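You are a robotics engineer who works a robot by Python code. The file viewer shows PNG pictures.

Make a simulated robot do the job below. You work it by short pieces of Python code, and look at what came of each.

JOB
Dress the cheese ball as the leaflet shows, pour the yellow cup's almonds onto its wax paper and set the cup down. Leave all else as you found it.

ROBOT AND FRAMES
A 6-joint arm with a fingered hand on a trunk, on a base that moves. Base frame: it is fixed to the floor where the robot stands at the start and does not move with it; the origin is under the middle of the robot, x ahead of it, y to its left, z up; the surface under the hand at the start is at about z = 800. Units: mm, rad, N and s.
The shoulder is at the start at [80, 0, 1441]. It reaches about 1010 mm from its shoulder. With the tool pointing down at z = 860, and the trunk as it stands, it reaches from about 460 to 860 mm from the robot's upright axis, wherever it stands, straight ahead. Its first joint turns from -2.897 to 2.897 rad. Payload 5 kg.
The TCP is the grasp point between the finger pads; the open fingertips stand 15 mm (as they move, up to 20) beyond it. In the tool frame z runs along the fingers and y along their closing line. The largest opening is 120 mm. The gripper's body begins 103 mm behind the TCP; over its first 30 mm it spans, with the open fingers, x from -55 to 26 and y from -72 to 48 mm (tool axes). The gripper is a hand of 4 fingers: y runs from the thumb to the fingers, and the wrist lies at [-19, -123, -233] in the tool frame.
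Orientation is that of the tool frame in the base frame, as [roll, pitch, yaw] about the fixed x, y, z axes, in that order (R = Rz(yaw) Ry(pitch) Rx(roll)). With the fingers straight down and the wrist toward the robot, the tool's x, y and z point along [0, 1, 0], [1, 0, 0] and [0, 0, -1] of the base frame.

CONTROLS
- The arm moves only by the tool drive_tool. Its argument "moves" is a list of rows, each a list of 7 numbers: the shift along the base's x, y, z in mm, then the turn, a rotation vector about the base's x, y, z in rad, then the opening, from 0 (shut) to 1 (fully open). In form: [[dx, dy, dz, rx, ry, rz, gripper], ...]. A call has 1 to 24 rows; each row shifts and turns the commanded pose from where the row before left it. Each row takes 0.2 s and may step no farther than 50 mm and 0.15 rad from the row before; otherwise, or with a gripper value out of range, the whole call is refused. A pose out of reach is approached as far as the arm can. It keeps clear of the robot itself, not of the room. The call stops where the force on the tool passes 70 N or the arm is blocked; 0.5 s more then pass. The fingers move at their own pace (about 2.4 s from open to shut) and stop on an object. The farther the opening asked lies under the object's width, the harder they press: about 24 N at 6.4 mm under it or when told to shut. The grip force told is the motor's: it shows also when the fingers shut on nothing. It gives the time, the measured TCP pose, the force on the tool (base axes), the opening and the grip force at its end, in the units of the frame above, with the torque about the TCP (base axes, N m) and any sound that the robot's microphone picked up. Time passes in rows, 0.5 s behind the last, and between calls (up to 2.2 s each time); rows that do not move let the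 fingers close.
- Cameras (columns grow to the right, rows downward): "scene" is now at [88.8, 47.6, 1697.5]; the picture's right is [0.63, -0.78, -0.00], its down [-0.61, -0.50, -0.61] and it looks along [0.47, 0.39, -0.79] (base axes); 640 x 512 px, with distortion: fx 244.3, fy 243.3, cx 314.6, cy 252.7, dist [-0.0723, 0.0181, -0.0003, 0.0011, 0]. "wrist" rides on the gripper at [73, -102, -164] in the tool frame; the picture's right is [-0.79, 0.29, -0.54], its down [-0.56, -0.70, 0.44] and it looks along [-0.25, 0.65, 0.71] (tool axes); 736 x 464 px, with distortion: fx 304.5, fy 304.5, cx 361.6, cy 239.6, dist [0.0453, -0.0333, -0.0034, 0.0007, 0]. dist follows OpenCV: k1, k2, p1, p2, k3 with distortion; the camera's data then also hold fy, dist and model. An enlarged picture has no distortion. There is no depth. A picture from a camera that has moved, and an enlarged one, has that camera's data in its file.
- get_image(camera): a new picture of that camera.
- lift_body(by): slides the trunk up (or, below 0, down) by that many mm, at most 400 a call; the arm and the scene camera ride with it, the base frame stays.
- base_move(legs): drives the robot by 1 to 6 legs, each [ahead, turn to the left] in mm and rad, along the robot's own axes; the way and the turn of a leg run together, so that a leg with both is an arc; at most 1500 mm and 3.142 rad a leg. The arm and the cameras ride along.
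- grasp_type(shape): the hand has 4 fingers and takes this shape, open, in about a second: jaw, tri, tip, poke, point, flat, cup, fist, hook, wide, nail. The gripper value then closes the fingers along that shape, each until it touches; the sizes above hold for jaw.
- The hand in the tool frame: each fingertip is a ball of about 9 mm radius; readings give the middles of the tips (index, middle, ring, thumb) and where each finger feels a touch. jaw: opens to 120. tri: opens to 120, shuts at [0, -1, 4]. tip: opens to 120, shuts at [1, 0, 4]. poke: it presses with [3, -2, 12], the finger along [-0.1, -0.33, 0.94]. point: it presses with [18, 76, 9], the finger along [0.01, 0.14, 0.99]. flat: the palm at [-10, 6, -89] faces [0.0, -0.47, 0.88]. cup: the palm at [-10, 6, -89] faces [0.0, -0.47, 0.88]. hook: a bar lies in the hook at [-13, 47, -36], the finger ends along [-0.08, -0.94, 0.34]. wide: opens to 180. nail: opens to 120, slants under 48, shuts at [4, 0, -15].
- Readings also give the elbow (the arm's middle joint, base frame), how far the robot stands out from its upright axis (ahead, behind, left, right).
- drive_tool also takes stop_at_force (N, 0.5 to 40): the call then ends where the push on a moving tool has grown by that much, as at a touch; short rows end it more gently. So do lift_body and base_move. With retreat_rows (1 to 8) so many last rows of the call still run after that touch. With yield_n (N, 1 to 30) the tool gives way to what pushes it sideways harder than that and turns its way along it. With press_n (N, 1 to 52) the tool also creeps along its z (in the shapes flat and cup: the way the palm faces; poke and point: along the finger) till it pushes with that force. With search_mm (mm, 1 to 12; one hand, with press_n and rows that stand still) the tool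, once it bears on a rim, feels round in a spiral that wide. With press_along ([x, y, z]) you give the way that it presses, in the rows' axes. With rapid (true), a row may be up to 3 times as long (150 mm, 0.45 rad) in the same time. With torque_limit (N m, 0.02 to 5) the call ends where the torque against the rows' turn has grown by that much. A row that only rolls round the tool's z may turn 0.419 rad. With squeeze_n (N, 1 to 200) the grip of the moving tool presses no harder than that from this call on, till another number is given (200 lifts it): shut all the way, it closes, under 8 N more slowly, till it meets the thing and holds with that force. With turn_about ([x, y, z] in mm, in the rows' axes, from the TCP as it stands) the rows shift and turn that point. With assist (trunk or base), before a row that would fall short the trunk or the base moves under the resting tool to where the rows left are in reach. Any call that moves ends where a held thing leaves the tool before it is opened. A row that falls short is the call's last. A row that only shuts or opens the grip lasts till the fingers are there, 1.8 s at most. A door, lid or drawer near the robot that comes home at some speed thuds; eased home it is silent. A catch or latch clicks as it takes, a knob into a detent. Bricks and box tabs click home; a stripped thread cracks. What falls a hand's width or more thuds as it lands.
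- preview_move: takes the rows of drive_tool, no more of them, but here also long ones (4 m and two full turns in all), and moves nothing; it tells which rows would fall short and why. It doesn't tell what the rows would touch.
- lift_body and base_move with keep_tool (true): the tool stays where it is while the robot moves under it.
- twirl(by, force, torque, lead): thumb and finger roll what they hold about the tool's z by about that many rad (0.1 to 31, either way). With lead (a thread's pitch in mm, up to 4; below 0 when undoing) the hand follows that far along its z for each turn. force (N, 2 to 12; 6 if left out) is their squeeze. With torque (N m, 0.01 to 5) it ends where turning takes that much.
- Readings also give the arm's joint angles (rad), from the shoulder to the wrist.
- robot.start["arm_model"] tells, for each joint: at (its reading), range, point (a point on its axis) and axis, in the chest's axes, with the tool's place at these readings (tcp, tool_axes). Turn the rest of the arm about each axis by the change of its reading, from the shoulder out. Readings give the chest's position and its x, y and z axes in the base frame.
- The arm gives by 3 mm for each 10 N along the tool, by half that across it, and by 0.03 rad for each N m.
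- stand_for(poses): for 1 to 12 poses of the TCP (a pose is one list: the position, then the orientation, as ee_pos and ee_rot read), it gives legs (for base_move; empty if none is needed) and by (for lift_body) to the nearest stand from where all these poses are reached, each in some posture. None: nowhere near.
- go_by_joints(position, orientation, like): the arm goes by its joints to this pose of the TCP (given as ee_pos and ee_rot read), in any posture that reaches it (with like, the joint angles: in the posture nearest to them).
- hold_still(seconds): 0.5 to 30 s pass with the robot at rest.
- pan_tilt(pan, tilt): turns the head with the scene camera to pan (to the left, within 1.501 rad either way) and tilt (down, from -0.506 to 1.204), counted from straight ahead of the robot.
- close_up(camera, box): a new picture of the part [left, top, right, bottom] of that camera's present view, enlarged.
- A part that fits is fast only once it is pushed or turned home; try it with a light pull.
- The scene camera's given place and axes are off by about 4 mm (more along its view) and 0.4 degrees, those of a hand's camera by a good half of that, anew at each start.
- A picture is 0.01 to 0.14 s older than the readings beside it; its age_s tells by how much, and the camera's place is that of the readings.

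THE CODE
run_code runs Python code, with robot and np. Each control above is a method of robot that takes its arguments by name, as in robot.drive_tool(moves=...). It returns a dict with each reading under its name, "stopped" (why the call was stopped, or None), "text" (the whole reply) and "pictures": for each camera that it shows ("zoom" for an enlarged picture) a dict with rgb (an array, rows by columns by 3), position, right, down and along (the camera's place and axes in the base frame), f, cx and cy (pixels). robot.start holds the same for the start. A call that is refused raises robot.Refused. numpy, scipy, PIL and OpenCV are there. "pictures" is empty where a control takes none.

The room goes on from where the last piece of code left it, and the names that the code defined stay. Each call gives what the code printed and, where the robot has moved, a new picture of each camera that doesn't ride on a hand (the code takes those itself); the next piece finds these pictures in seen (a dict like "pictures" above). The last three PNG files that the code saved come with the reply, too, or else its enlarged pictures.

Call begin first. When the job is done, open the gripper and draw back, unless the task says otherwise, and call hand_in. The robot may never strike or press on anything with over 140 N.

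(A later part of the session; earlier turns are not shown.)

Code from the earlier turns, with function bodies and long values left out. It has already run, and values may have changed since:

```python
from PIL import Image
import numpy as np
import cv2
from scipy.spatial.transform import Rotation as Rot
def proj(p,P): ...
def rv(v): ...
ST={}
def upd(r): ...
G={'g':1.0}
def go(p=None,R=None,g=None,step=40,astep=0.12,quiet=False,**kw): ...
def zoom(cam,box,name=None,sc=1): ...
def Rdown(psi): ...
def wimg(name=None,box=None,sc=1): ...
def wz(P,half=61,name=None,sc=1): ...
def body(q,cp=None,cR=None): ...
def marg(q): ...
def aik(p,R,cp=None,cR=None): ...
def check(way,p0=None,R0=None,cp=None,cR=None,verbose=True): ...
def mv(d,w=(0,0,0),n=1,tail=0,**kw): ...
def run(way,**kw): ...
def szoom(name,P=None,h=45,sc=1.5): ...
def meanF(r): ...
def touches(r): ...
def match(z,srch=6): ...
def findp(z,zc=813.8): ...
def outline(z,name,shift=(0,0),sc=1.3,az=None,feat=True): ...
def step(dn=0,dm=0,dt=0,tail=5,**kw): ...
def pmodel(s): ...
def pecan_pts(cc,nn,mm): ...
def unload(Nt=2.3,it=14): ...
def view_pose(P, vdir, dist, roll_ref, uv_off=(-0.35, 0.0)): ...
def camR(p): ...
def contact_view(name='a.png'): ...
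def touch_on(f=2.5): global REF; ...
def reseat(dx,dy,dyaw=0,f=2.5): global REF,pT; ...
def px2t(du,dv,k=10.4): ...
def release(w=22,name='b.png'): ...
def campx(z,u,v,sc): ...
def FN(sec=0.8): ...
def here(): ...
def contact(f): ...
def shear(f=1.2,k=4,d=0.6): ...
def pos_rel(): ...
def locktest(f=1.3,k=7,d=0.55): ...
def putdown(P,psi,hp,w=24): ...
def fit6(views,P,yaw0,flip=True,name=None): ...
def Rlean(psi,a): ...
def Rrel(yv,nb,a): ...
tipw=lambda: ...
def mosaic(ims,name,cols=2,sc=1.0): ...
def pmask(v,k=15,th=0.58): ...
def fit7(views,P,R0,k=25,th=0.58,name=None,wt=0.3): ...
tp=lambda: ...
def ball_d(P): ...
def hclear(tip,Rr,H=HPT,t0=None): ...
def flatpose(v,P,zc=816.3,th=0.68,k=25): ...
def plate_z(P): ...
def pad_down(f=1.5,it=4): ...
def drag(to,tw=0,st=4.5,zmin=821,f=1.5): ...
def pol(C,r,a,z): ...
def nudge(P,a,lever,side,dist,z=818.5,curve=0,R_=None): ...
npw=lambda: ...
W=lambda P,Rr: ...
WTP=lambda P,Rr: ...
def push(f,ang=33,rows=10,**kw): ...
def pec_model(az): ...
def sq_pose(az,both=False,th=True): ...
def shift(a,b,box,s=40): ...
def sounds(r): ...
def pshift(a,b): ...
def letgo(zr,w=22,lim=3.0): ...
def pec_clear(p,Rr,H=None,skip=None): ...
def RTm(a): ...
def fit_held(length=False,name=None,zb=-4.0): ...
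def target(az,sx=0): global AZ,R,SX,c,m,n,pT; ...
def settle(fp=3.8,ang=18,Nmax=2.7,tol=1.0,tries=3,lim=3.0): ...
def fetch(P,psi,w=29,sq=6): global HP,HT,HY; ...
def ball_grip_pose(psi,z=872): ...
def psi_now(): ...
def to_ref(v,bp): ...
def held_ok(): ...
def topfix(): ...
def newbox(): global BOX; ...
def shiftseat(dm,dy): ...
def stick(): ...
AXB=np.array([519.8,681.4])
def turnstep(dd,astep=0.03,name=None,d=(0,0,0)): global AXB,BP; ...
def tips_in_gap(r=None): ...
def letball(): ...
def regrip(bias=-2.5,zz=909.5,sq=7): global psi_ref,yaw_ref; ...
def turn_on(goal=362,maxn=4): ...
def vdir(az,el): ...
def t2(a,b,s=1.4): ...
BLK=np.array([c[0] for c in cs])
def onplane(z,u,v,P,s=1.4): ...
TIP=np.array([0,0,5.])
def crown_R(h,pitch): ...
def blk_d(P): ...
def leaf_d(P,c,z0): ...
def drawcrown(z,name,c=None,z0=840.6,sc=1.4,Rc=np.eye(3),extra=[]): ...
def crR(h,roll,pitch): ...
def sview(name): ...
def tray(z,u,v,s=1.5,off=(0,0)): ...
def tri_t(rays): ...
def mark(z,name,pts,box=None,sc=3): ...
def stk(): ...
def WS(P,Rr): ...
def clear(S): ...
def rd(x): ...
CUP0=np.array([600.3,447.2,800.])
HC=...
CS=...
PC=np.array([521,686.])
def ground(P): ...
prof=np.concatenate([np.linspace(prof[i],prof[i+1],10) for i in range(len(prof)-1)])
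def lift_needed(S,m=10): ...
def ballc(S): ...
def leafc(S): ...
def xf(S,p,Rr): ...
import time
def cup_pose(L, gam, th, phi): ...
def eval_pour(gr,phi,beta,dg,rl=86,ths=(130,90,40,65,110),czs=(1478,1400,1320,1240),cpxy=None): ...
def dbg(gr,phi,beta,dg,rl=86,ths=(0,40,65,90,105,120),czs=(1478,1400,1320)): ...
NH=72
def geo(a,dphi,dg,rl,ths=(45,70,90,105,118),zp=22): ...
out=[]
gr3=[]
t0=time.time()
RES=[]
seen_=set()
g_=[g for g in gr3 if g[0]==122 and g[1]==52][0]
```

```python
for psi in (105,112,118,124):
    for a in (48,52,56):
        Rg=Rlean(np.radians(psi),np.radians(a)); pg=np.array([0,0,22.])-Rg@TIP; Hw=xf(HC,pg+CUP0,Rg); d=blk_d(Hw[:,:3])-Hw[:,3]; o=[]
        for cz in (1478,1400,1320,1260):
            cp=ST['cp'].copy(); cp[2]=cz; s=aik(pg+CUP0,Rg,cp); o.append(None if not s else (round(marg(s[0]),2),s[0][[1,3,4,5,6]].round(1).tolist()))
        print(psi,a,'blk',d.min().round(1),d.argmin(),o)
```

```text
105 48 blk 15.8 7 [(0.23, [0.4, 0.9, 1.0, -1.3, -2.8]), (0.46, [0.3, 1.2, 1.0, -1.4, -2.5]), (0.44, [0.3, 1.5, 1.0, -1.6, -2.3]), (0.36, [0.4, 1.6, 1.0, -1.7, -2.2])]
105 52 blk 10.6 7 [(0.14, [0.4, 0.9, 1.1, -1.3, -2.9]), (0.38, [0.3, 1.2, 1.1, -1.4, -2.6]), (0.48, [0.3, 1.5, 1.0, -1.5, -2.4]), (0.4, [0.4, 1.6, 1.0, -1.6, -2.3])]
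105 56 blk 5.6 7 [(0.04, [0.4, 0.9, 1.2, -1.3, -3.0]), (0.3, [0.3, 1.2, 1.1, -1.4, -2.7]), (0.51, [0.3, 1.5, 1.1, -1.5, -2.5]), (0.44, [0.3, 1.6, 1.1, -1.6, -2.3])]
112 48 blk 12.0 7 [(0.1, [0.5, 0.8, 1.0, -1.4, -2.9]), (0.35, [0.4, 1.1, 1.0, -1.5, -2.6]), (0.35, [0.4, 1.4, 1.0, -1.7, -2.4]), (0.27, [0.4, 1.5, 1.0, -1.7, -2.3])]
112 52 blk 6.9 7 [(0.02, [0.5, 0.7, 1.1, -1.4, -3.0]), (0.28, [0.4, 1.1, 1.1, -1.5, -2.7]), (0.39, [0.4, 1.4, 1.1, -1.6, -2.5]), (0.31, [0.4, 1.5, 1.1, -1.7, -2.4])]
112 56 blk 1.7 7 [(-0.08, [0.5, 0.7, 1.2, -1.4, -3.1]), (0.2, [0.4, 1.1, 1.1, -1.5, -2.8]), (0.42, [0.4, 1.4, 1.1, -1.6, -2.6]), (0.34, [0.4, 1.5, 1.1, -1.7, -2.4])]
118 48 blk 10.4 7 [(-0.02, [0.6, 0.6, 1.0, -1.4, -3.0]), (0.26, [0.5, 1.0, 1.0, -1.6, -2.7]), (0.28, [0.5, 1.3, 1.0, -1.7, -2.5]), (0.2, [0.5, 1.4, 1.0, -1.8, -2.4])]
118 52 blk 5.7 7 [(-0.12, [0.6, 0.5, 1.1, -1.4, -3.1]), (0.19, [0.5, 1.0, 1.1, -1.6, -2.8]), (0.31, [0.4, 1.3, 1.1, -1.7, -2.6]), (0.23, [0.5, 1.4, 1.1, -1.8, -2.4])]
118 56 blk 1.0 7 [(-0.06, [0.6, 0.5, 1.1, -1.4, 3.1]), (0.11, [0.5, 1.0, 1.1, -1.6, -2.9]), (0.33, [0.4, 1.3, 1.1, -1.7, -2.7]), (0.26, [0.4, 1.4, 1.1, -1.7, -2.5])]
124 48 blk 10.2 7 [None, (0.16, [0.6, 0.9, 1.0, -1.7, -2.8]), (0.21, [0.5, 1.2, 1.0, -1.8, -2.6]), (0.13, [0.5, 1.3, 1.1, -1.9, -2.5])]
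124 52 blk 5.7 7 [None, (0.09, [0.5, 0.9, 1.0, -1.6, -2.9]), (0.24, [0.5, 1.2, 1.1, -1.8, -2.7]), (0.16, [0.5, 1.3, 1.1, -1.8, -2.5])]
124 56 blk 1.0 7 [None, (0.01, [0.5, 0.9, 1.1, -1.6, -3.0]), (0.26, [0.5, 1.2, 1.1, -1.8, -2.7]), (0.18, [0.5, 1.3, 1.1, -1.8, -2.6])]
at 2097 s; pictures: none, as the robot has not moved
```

```python
from scipy.optimize import minimize
def lift_clear(S):
    P=S[:,:3]; rr,nn=ground(P); d=np.hypot(rr[:,None]-prof[:,0],P[:,2,None]-prof[:,1]).min(1); ins=(rr<127)&(P[:,2]<np.interp(rr,prof[:,0],prof[:,1])); d=np.where(ins,-d,d)
    dt=np.where(nn>480,P[:,2]-800,np.hypot(480-nn,np.maximum(P[:,2]-800,0))); return (np.minimum(d,dt)-S[:,3]).min()
THS=np.array([0,25,45,65,85,100,112,122.])
def pour_pose(x,th):
    t=np.clip((th-45)/77,0,1); b=np.array([(1-t)**2,2*t*(1-t),t*t]); rl,z,gam,phi=[b@x[3*i:3*i+3] for i in range(4)]; beta=x[12]
    z+=max(45-th,0)*0.5
    L=np.r_[PC+rl*np.array([np.cos(np.radians(beta)),np.sin(np.radians(beta))]),z]
    p,Rc=cup_pose(L,np.radians(beta+180+gam),np.radians(th),np.radians(phi)); return p,Rc,L,gam
def pour_cost(x,pg,Rg,cz,verbose=False,mc=12):
    S0=np.r_[CS,xf(HC,pg,Rg)]; cp=ST['cp'].copy(); cp[2]=cz; c=0
    for th in THS:
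        p,Rc,L,gam=pour_pose(x,th); S=xf(S0,p,Rc); g=lift_clear(S); b=ballc(S); k=min(leafc(S),(blk_d(S[:,:3])-S[:,3]).min()); s=aik(p+Rc@pg,Rc@Rg,cp)
        m_=min(marg(s[0]),s[0][3]-0.3) if s else -0.5; rl=np.linalg.norm(L[:2]-PC)
        c+=max(0,mc-g)**2+max(0,mc+2-b)**2+max(0,20-k)**2+(max(0,0.18-m_)*60)**2
        if th>=45: c+=(L[2]-850)*(0.35 if th<=100 else 0.15)+max(0,rl-82)**2*0.03+abs(gam)*0.03
        if verbose: print(th,'lip',L.round(),'r',round(rl),'gam',round(gam),'ground',round(g),'ball',round(b),'other',round(k),'marg',round(m_,2),None if not s else s[0].round(2))
    return c+0.01*(np.sum(np.diff(x[6:9])**2)+np.sum(np.diff(x[9:12])**2))+0.02*np.sum(np.diff(x[0:3])**2)
Rg=Rlean(np.radians(112),np.radians(48)); pg=np.array([0,0,22.])-Rg@TIP
x0=np.array([90,95,98,868,868,885,25,25,25,90,90,90,255.]); t0=time.time()
s=minimize(lambda u:pour_cost(x0+u*3,pg,Rg,1500),np.zeros(13),method='BFGS',options={'maxiter':60,'eps':0.02}); XP=x0+s.x*3; print(XP,s.fun,time.time()-t0); pour_cost(XP,pg,Rg,1500,True)
```

```text
[ 83.89  94.32 100.26 864.11 848.99 884.07  39.79  43.07  40.03  96.12
  89.34  78.97 236.69] 72.1155546970914 14.510926246643066
0.0 lip [475. 616. 887.] r 84 gam 40 ground 14 ball 20 other 56 marg 0.48 [ 0.38  0.02  0.    1.53  1.   -1.35 -2.53]
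25.0 lip [475. 616. 874.] r 84 gam 40 ground 13 ball 19 other 67 marg 0.69 [ 0.15 -0.01  0.    1.73  0.49 -1.29 -2.31]
45.0 lip [475. 616. 864.] r 84 gam 40 ground 12 ball 14 other 72 marg 0.7 [-0.07  0.01  0.    1.74  0.06 -1.31 -2.13]
65.0 lip [472. 612. 860.] r 89 gam 41 ground 12 ball 14 other 83 marg 0.57 [-0.25  0.08  0.    1.65 -0.28 -1.44 -2.08]
85.0 lip [470. 608. 862.] r 94 gam 41 ground 12 ball 13 other 86 marg 0.43 [-0.41  0.18  0.    1.44 -0.58 -1.58 -2.04]
100.0 lip [468. 605. 868.] r 96 gam 41 ground 18 ball 13 other 93 marg 0.33 [-0.49  0.29  0.    1.19 -0.77 -1.67 -1.99]
112.0 lip [467. 604. 876.] r 99 gam 41 ground 13 ball 13 other 102 marg 0.27 [-0.54  0.41  0.    0.91 -0.89 -1.74 -1.93]
122.0 lip [466. 602. 884.] r 100 gam 40 ground 12 ball 14 other 107 marg 0.18 [-0.56  0.59  0.    0.48 -0.95 -1.75 -1.79]
at 2097 s; pictures: none, as the robot has not moved
```

```python
RG=Rg.copy(); PG=pg.copy(); PIN=CUP0+[0,0,22]
G['g']=80/120
way=[WTP(PIN+[-30,-20,150],Rdown(0.9)),WTP(PIN+[-30,-15,150],RG)]
if check(way):
    print(run(way,step=25,astep=0.1))
    r=upd(robot.lift_body(by=1370-ST['cp'][2],keep_tool=True)); print(ST['cp'],tp(),ST['q'])
    way=[WTP(PIN-RG[:,2]*35+[0,0,25],RG)]
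    check(way); Hw=xf(HC,*way[0]); print((blk_d(Hw[:,:3])-Hw[:,3]).min())
    print(run(way,step=15,stop_at_force=3)); print(tp(),ST['r']['fingertips'],ST['q'])
    szoom('s.png',PIN+[-20,0,20],34,1.5); zc=wz(PIN,150,'a.png',1.4)
```

```text
seg [570.3 427.2 977. ] marg 0.28 jump 0.13 {'leaf': 229, 'ball': 139, 'block': 76, 'tin': 297, 'table': 116, 'plate': 154, 'cup': 123} [ 0.51  0.47  0.    1.58  0.6  -1.73 -0.97]
  seg [566.85 430.81 975.35] marg 0.25 jump 0.1 {'leaf': 229, 'ball': 158, 'block': 149, 'tin': 297, 'table': 180, 'plate': 180, 'cup': 149} [ 0.65  0.37  0.    1.54  1.04 -1.76 -2.36]
True
[ -87.5  441.9 1370.7] [571.27 430.09 972.08] [ 0.65  0.42  0.    1.66  1.07 -1.84 -2.21]
  seg [572.74 436.06 873.77] marg 0.17 jump 0.02 {'leaf': 227, 'ball': 145, 'block': 48, 'tin': 313, 'table': 79, 'plate': 99, 'cup': 57} [ 0.63  0.36  0.    1.44  1.02 -1.69 -2.45]
41.215828878103345
True
[575.62 437.92 870.14] [[-0.6, 48.1, 6.1], [-12.2, -4.0, -55.0], [-33.9, -8.0, -66.2], [-0.2, -50.5, 4.2]] [ 0.63  0.36  0.    1.44  1.02 -1.7  -2.45]
at 2109 s; pictures: scene, s.png, a.png
```

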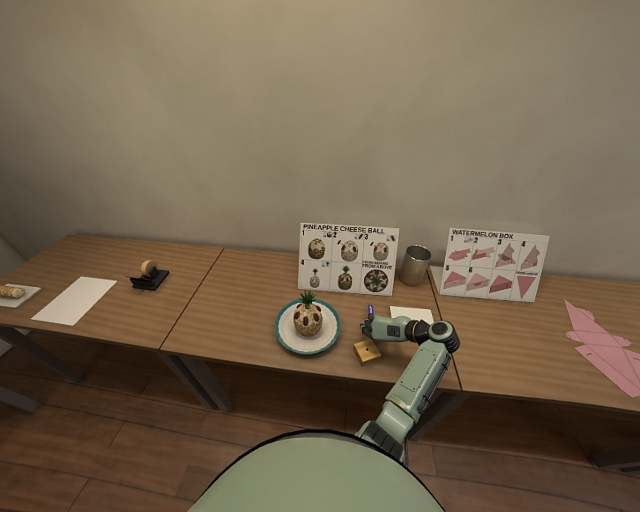

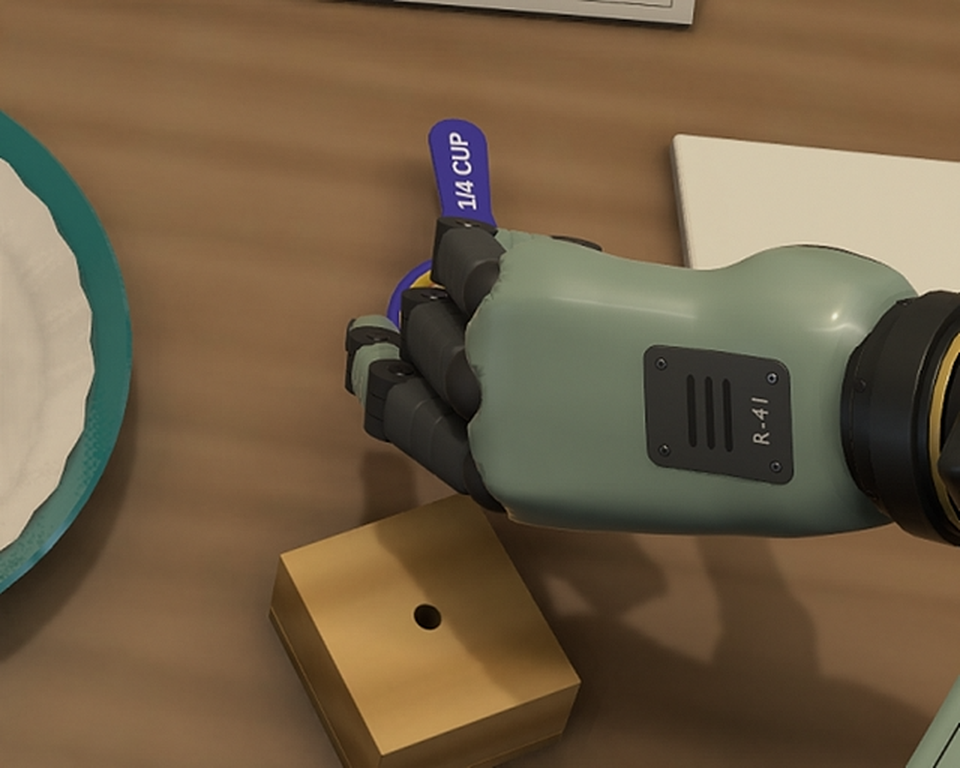

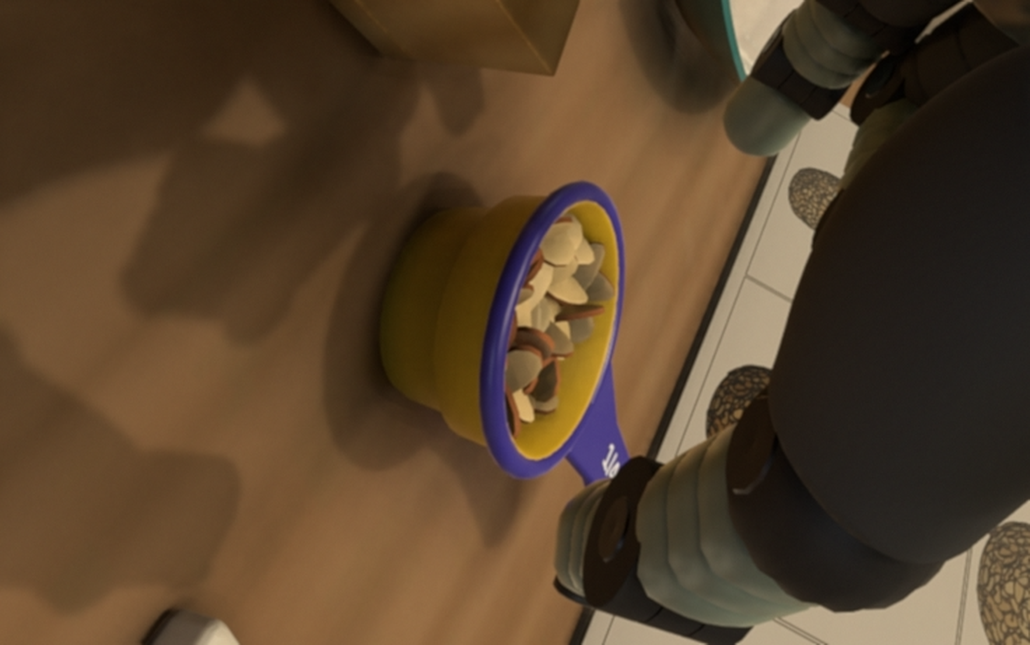

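```python
def drawcup(z,name,p=CUP0,Rc=np.eye(3),sc=1.4,extra=[]):
    im=cv2.resize(z['rgb'],None,fx=sc,fy=sc,interpolation=cv2.INTER_CUBIC); a=np.linspace(0,2*np.pi,40)
    for rr,h_ in ((21,0.5),(26.5,17),(30.75,33.1)):
        P=p+np.c_[rr*np.cos(a),rr*np.sin(a),np.full(40,h_)]@Rc.T
        cv2.polylines(im,[(proj(z,P)*sc*16).astype('int32')],True,(0,255,255),1,cv2.LINE_AA,4)
    for X in extra: u,v=proj(z,X)[0]*sc; cv2.drawMarker(im,(int(u),int(v)),(255,0,255),cv2.MARKER_CROSS,11,1)
    Image.fromarray(im).save(name)
PIN2=PIN+RG[:,1]*1.0+[0,0,0.5]
r=go(*WTP(PIN2-RG[:,2]*12+[0,0,10],RG),step=6,stop_at_force=2); print(touches(r),tp())
zc=wz(PIN,190); drawcup(zc,'a.png',extra=list(BLK)); szoom('s.png',PIN+[-20,0,20],34,1.5)
```

```text
t 2111.2 stop None pos [589.0, 443.5, 842.6] rot [-3.137, 0.84, -2.756] F [0.0, -0.5, 0.6] open 82.6 gf 0.0 q [0.609, 0.386, 0.0, 1.312, 1.007, -1.611, -2.527]
    joints allow a turn about the tool's z of: [2.094, -0.698]
[] [592.46 444.88 839.26]
at 2111 s; pictures: scene, a.png, s.png
```

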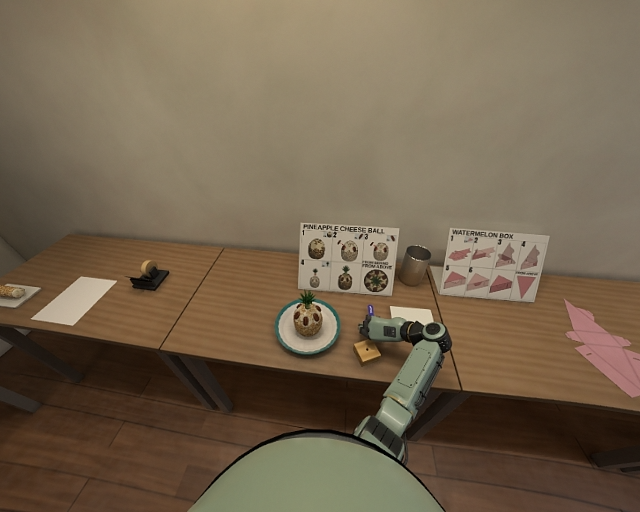

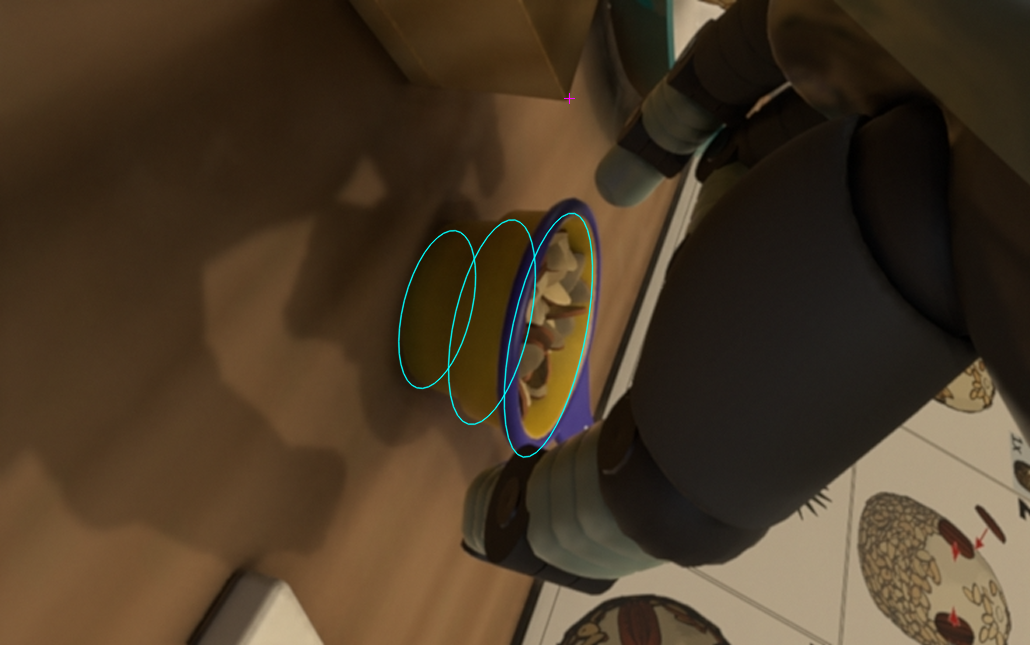

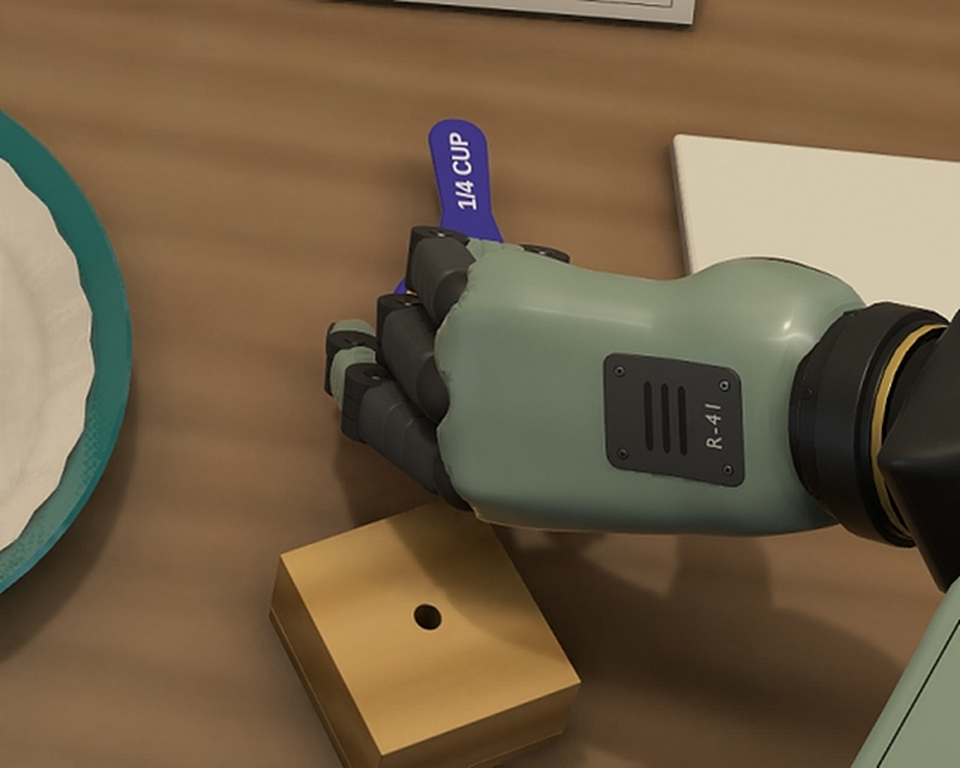

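```python
PIN2=PIN+[-1.2,0.8,0.5]+RG[:,1]*1.0
r=go(*WTP(PIN2,RG),step=4,stop_at_force=2); print(touches(r),tp())
if not r['stopped']:
    G['g']=68/120; r=mv([0,0,0],n=1,tail=2,squeeze_n=2); print(r['opening'],r['fingertips'],touches(r),meanF(r),tp())
ft=ST['p']+np.array(ST['r']['fingertips'])@ST['R'].T; print(ft[[0,3]],ft[[0,3]].mean(0))
zc=wz(PIN,190); drawcup(zc,'a.png',extra=[ft[0],ft[3]]); szoom('s.png',PIN+[-20,0,20],34,1.5)
```

```text
t 2112.7 stop None pos [593.4, 447.2, 825.7] rot [-3.137, 0.84, -2.756] F [0.2, 0.4, -0.4] open 82.6 gf 0.1 q [0.599, 0.396, 0.0, 1.246, 1.005, -1.573, -2.569]
    joints allow a turn about the tool's z of: [2.094, -0.698]
[] [596.86 448.58 822.36]
68.2 [[0.2, 42.2, 5.0], [-12.8, -4.8, -56.5], [-33.2, -8.2, -65.0], [0.0, -43.9, 3.6]] [] [-0.05 -0.19  0.11] [596.76 448.48 822.36]
[[580.9  487.58 822.08]
 [612.16 407.36 823.43]] [596.53 447.47 822.76]
at 2114 s; pictures: scene, a.png, s.png
```

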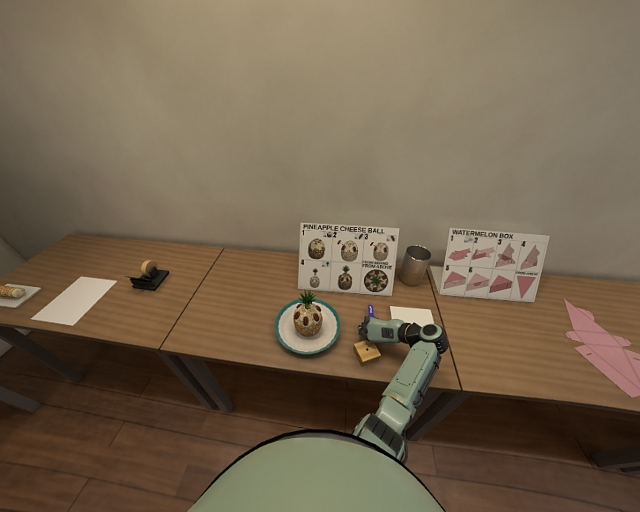

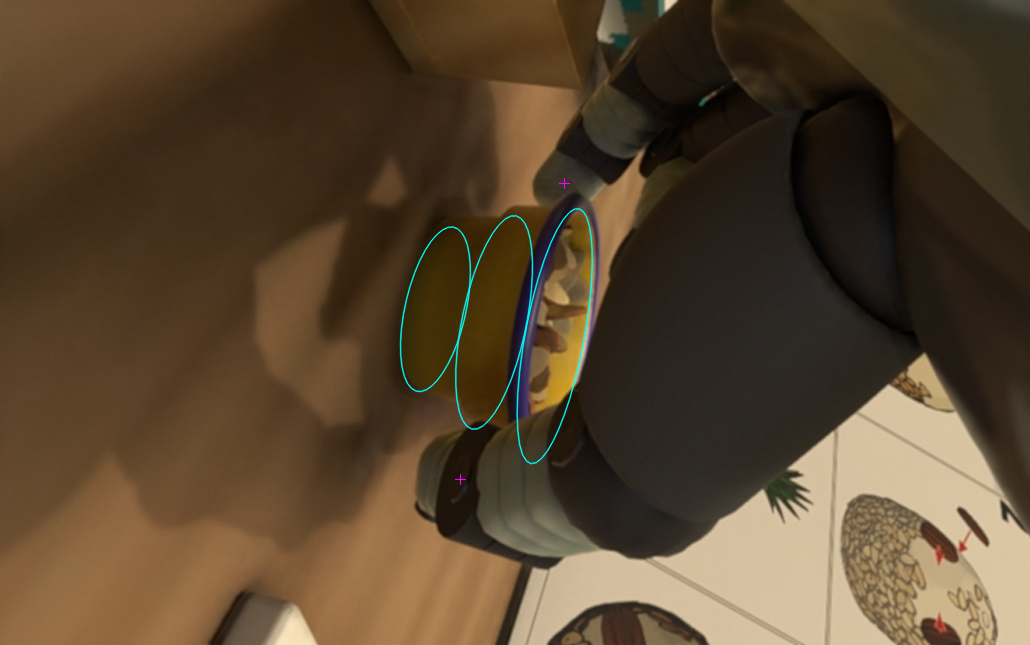

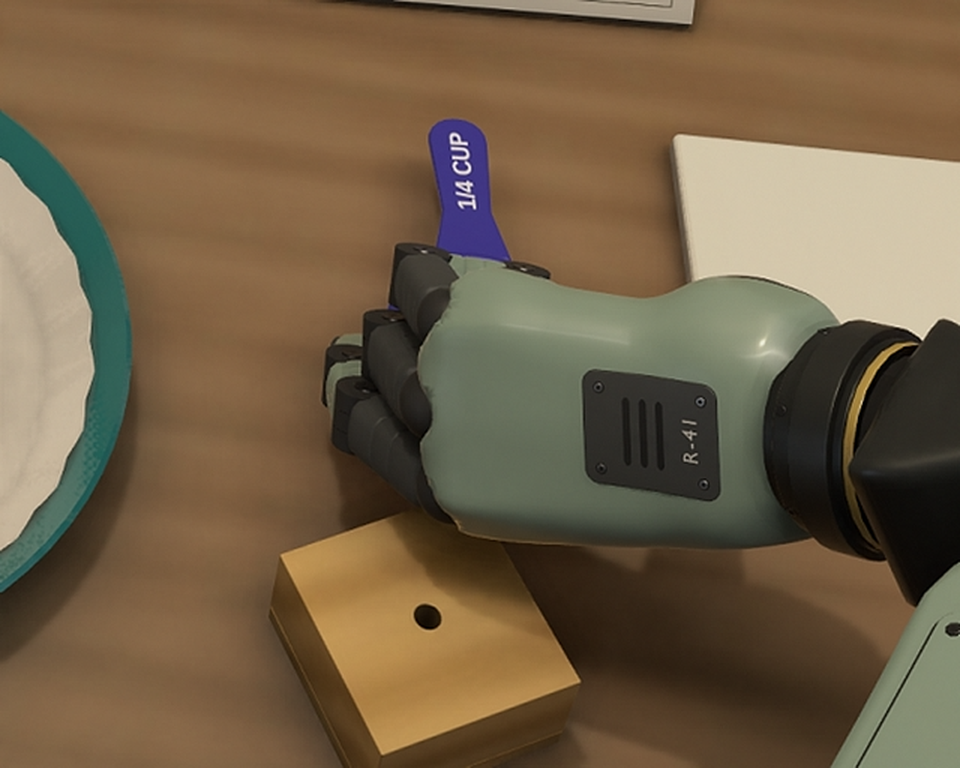

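```python
r=mv([2.6,0.7,0],n=1,tail=2); print(tp())
zpre=wz(PIN,190)
G['g']=0.3; r=mv([0,0,0],n=1,tail=4,squeeze_n=2); print(r['opening'],r['grip_force'],r['fingertips'],touches(r),meanF(r),tp())
r=mv([0,0,0],n=1,tail=3,squeeze_n=6); print(r['opening'],r['grip_force'],r['fingertips'],touches(r),meanF(r),tp())
r=mv([0,0,0],n=1,tail=3,squeeze_n=10); print(r['opening'],r['grip_force'],r['fingertips'],touches(r),meanF(r),tp())
ft=ST['p']+np.array(ST['r']['fingertips'])@ST['R'].T; print(ft[[0,3]],ft[[0,3]].mean(0))
zc=wz(PIN,190); drawcup(zc,'a.png',extra=[ft[0],ft[3]]); szoom('s.png',PIN+[-20,0,20],34,1.5)
PICK=(ST['p'].copy(),ST['R'].copy())
```

```text
[600.76 450.38 821.06]
48.7 2.4 [[-1.0, 32.9, 5.3], [-10.5, -3.7, -60.0], [-32.9, -7.7, -69.4], [-0.1, -35.8, 3.1]] ['touch: [[-1.7, 26.3, 4.9], -, -, [-0.9, -27.5, 1.4]]'] [-0.06 -0.18  0.09] [600.66 450.38 820.86]
47.5 6.2 [[0.3, 32.6, 5.5], [-11.5, -4.3, -68.3], [-33.3, -6.2, -75.4], [0.3, -35.3, 3.4]] ['touch: [[-1.9, 26.1, 4.7], -, -, [-1.1, -29.4, -0.2]]'] [-0.12 -0.15  0.15] [600.66 450.38 820.96]
46.8 10.0 [[0.3, 32.6, 5.5], [-11.6, -3.0, -70.1], [-33.2, -4.8, -78.5], [0.4, -34.3, 3.5]] ['touch: [[-1.6, 25.7, 5.1], -, -, [0.6, -28.4, 1.7]]'] [0.14 0.05 0.16] [600.66 450.38 820.96]
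[[588.66 480.69 820.31]
 [612.17 418.04 821.77]] [600.41 449.36 821.04]
at 2119 s; pictures: scene, a.png, s.png
```

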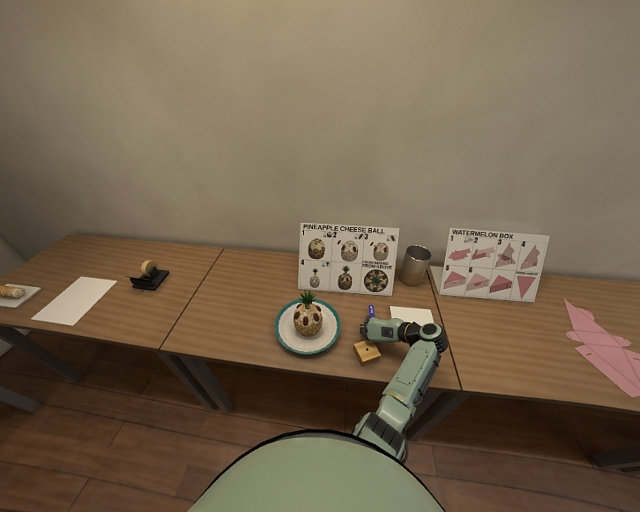

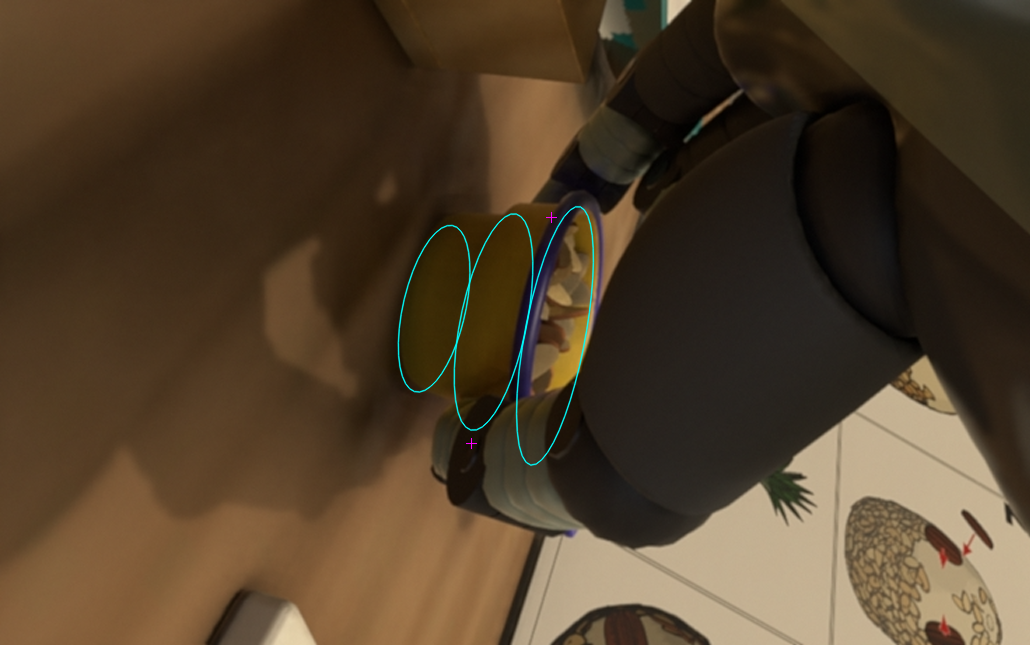

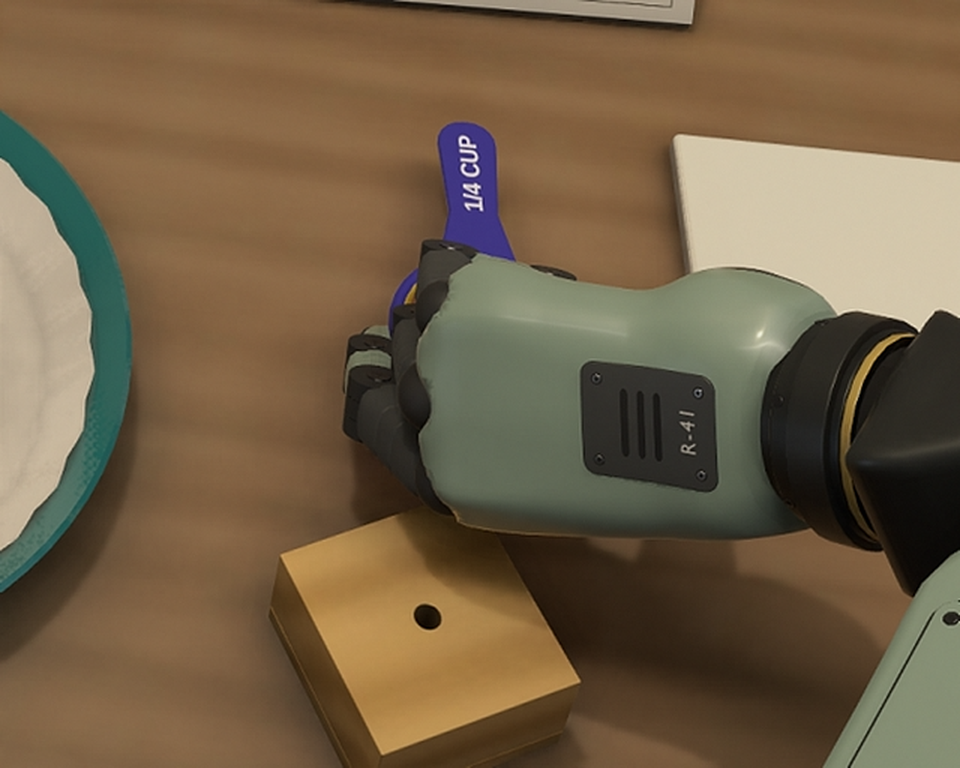

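```python
CT=np.array([0,0,5.])
def cupview(name=None): 
    z=wz(ST['p']+ST['R']@CT,130,name,1.4); return z
G['g']=0.0; r=mv([0,0,0],n=1,tail=2,squeeze_n=12); print(r['opening'],r['grip_force'],touches(r))
c0=cupview()
r=mv([0,0,8],n=4,tail=2); print(r['opening'],r['grip_force'],touches(r),meanF(r),tp())
c1=cupview(); r=upd(robot.hold_still(seconds=3)); print(meanF(r),r['moment']); c2=cupview()
print(shift(c0,c1,(390,170,460,290)),shift(c0,c2,(390,170,460,290)))
mosaic([c0['rgb'],c2['rgb']],'m.png',1,1.2); szoom('s.png',PIN+[-20,0,20],34,1.5)
```

```text
45.7 12.2 ['touch: [[-2.3, 26.5, 5.2], -, -, [-0.1, -29.5, 1.4]]']
45.7 12.2 ['touch: [[-2.0, 26.1, 5.0], -, -, [0.1, -27.7, 1.6]]'] [-0.06  0.17 -0.18] [601.96 450.48 829.66]
[-0.13 -0.08 -0.58] [-0.01, 0.01, 0.0]
(array([-10.92,   5.24], dtype=float32), 0.99) (array([-10.93,   5.17], dtype=float32), 0.99)
at 2127 s; pictures: scene, m.png, s.png
```

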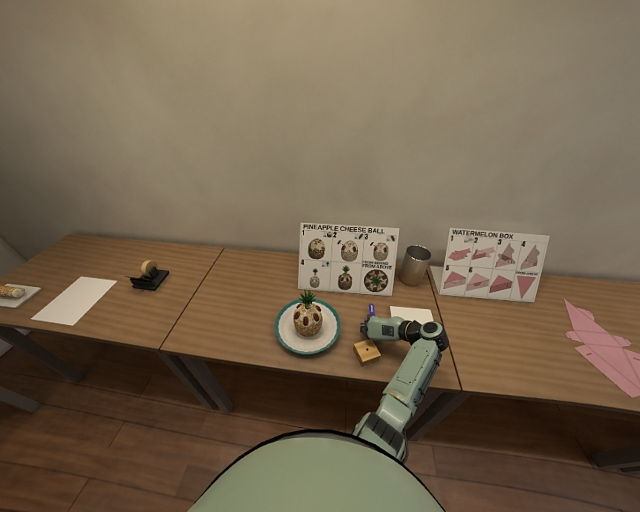

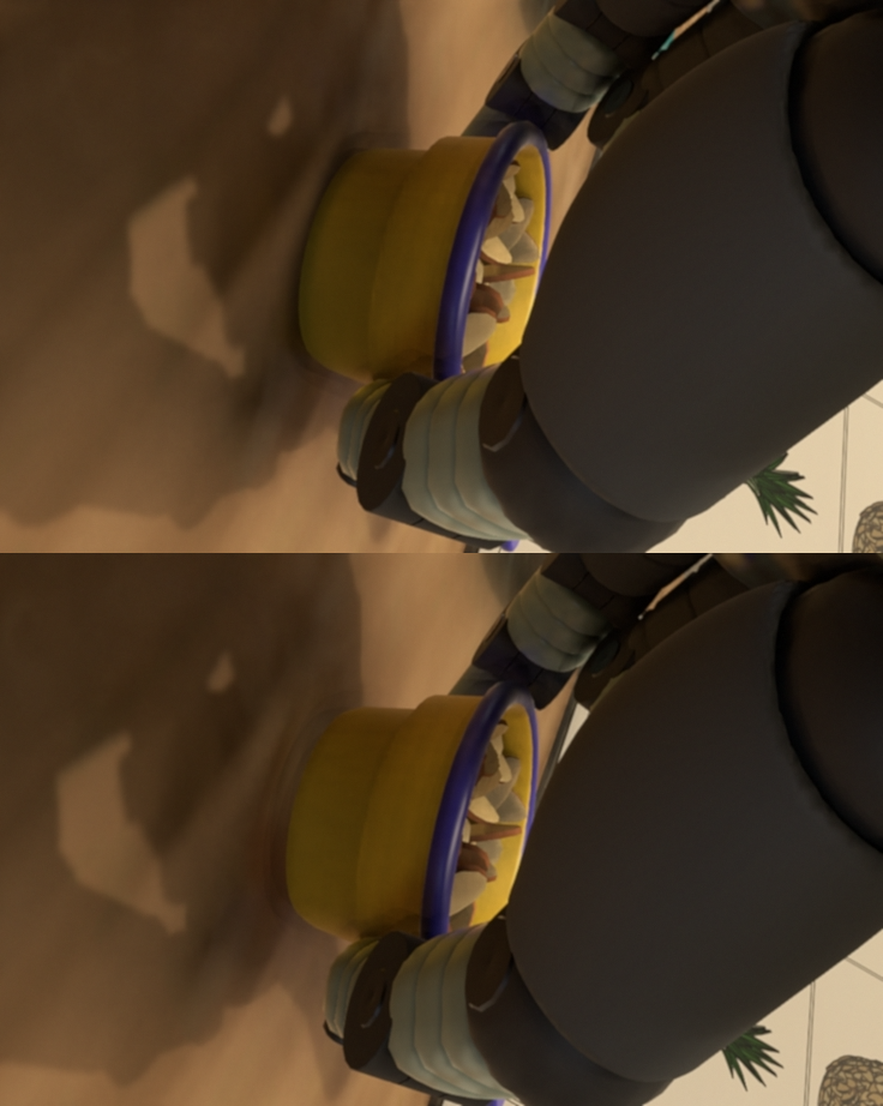

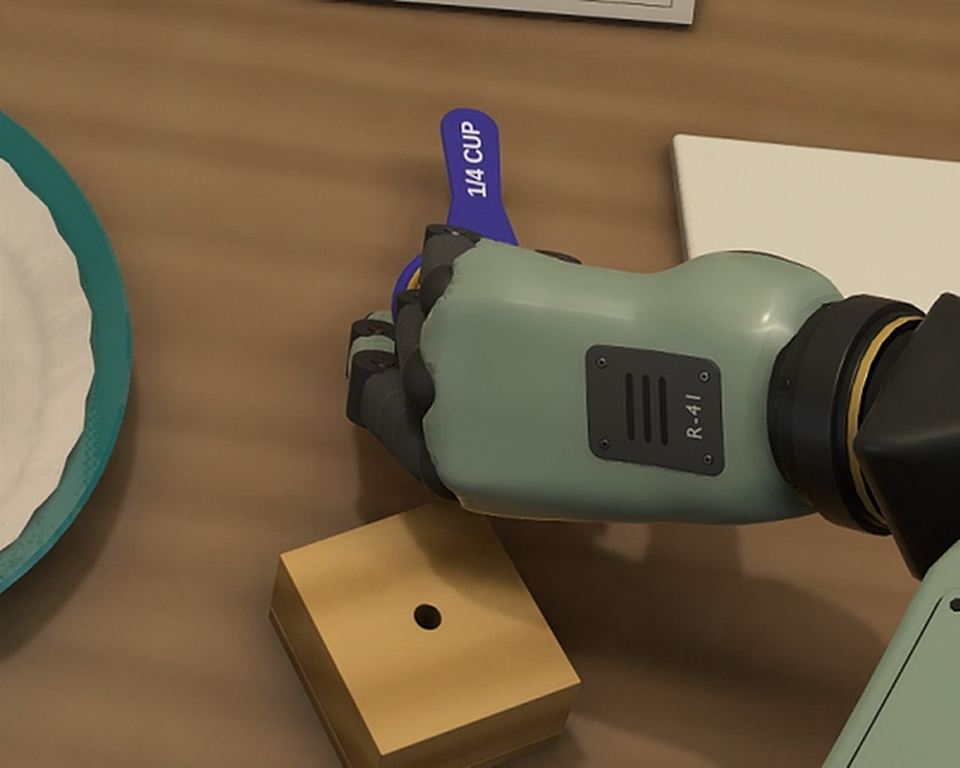

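```python
CUPON=False
cup_at=np.array([600.2,448.6,800.8]); PG=PICK[0]-cup_at; RG=PICK[1].copy()
SG=np.r_[CS,xf(HC,PG,RG)]
def tool_for(p,Rc): return p+Rc@PG,Rc@RG
def cup_now(): Rc=ST['R']@RG.T; return ST['p']-Rc@PG,Rc
def cup_clear(p,Rc):
    S=xf(SG,p,Rc); return dict(ground=round(lift_clear(S)),ball=round(ballc(S)),block=round((blk_d(S[:,:3])-S[:,3]).min()),leaf=round(leafc(S)))
def cup_check(way,cp=None):
    p0,R0=cup_now(); ok=True
    for p1,R1 in way:
        w=Rot.from_matrix(R1@R0.T).as_rotvec(); cl={}; mg=9; t0_,_=tool_for(p0,R0); t1_,_=tool_for(p1,R1)
        for t in np.linspace(0,1,14):
            Rc=rv(w*t)@R0; pt=t0_+t*(t1_-t0_); c=cup_clear(pt-Rc@PG,Rc); s=aik(pt,Rc@RG,cp)
            if s: c.update({'arm_'+k:v for k,v in clear(body(s[0],cp)[:19]).items() if k in('ball','table','leaf')})
            cl={k:min(v,cl.get(k,999)) for k,v in c.items()}; mg=min(mg,marg(s[0]) if s else -9)
        print('  ',np.round(p1),'marg',round(mg,2),cl,None if not s else s[0].round(2)); ok&=mg>0.05 and min(cl.values())>6; p0,R0=p1,R1
    return ok
CB=[290,240,550,404]
def cupview(name=None): return zoom('wrist',CB,name,1.3)
w_=wimg(); u,v=proj(w_,ST['p']+ST['R']@CT)[0]; CB=[int(u-130),int(v-82),int(u+130),int(v+82)]; cref=cupview()
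r=mv([0,0,20],n=5,tail=0); r=upd(robot.lift_body(by=1500-ST['cp'][2],stop_at_force=10)); print(r['stopped'],ST['cp'],tp(),sounds(r))
c=cupview(); print(shift(cref,c,(390,170,460,290)))
p0_,Rc0,L,gam=pour_pose(XP,0)
wayC=[(np.array([520,510,930.]),Rc0),(p0_+[-12,-20,70],Rc0),(p0_+[0,0,10],Rc0)]
print(cup_check(wayC+[pour_pose(XP,th)[:2] for th in (25,45,65,85,100,112,122)]))
```

```text
None [ -87.9  442.  1498.2] [600.26 450.98 979.76] []
(array([0.1 , 0.49], dtype=float32), 0.97)
   [520. 510. 930.] marg 0.39 {'ground': 96, 'ball': 91, 'block': 91, 'leaf': 170, 'arm_leaf': 393, 'arm_ball': 292, 'arm_table': 243} [ 0.53  0.16  0.    1.59  1.   -1.58 -2.44]
   [466. 565. 923.] marg 0.43 {'ground': 84, 'ball': 59, 'block': 89, 'leaf': 212, 'arm_leaf': 429, 'arm_ball': 263, 'arm_table': 239} [ 0.43 -0.    0.    1.76  0.98 -1.5  -2.38]
   [478. 585. 863.] marg 0.5 {'ground': 24, 'ball': 20, 'block': 63, 'leaf': 200, 'arm_leaf': 419, 'arm_ball': 218, 'arm_table': 178} [ 0.37  0.02  0.    1.56  0.99 -1.35 -2.5 ]
   [480. 574. 856.] marg 0.5 {'ground': 13, 'ball': 19, 'block': 63, 'leaf': 193, 'arm_leaf': 419, 'arm_ball': 170, 'arm_table': 178} [ 0.15 -0.01  0.    1.72  0.49 -1.28 -2.31]
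   [480. 570. 862.] marg 0.69 {'ground': 12, 'ball': 13, 'block': 67, 'leaf': 190, 'arm_leaf': 433, 'arm_ball': 140, 'arm_table': 232} [-0.07  0.01  0.    1.74  0.06 -1.3  -2.13]
   [478. 568. 873.] marg 0.58 {'ground': 9, 'ball': 13, 'block': 72, 'leaf': 190, 'arm_leaf': 420, 'arm_ball': 119, 'arm_table': 246} [-0.25  0.08  0.    1.65 -0.28 -1.43 -2.08]
   [475. 572. 890.] marg 0.44 {'ground': 9, 'ball': 13, 'block': 83, 'leaf': 192, 'arm_leaf': 395, 'arm_ball': 103, 'arm_table': 211} [-0.41  0.18  0.    1.44 -0.59 -1.57 -2.04]
   [472. 578. 905.] marg 0.34 {'ground': 10, 'ball': 13, 'block': 86, 'leaf': 196, 'arm_leaf': 370, 'arm_ball': 102, 'arm_table': 173} [-0.49  0.28  0.    1.2  -0.77 -1.67 -2.  ]
   [469. 584. 917.] marg 0.27 {'ground': 12, 'ball': 13, 'block': 93, 'leaf': 199, 'arm_leaf': 347, 'arm_ball': 103, 'arm_table': 139} [-0.53  0.4   0.    0.92 -0.89 -1.74 -1.94]
   [467. 590. 928.] marg 0.24 {'ground': 11, 'ball': 13, 'block': 99, 'leaf': 203, 'arm_leaf': 324, 'arm_ball': 110, 'arm_table': 109} [-0.55  0.57  0.    0.52 -0.96 -1.76 -1.81]
True
at 2138 s; pictures: scene, 2951_zoom.png, 2954_zoom.png
```

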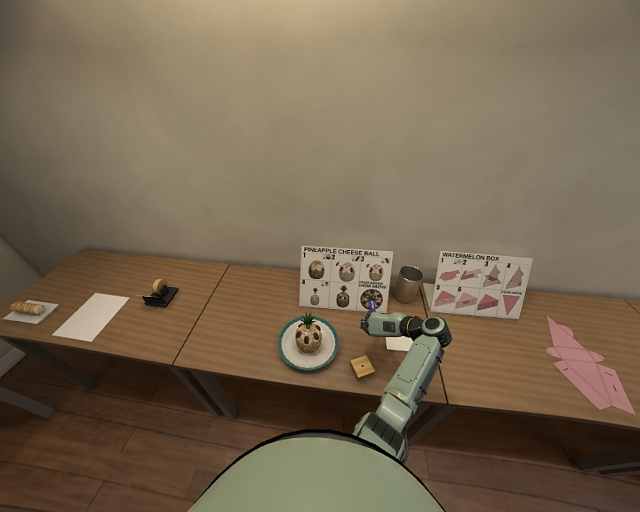

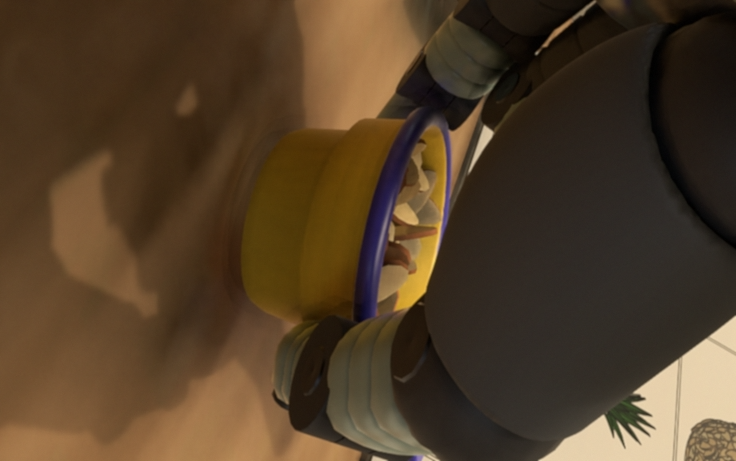

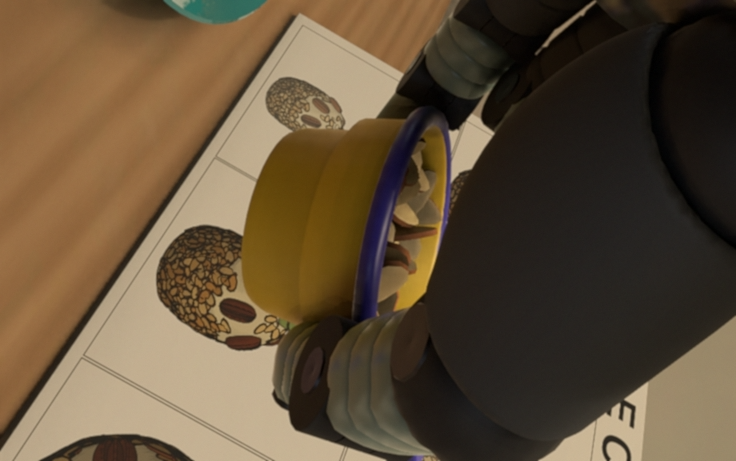

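```python
print(run([tool_for(*w) for w in wayC[:2]],step=14,astep=0.05)); print(run([tool_for(*w) for w in wayC[2:]],step=8,stop_at_force=2.5))
c=cupview(); print(shift(cref,c,(390,170,460,290)),cup_now()[0],cup_clear(*cup_now()))
szoom('s.png',np.array([490,640,870.]),42,1.5); w=wimg(); zc=wz(np.array([490,640,860.]),260); drawcup(zc,'a.png',*cup_now(),extra=[np.r_[AXB,932.6]]+[np.r_[PC+126*np.array([np.cos(a),np.sin(a)]),839] for a in np.radians(np.arange(180,330,15))])
```

```text
True
True
(array([0.11, 0.8 ], dtype=float32), 0.96) [480.2  587.97 863.8 ] {'ground': 25, 'ball': 17, 'block': 66, 'leaf': 199}
at 2146 s; pictures: scene, s.png, a.png
```

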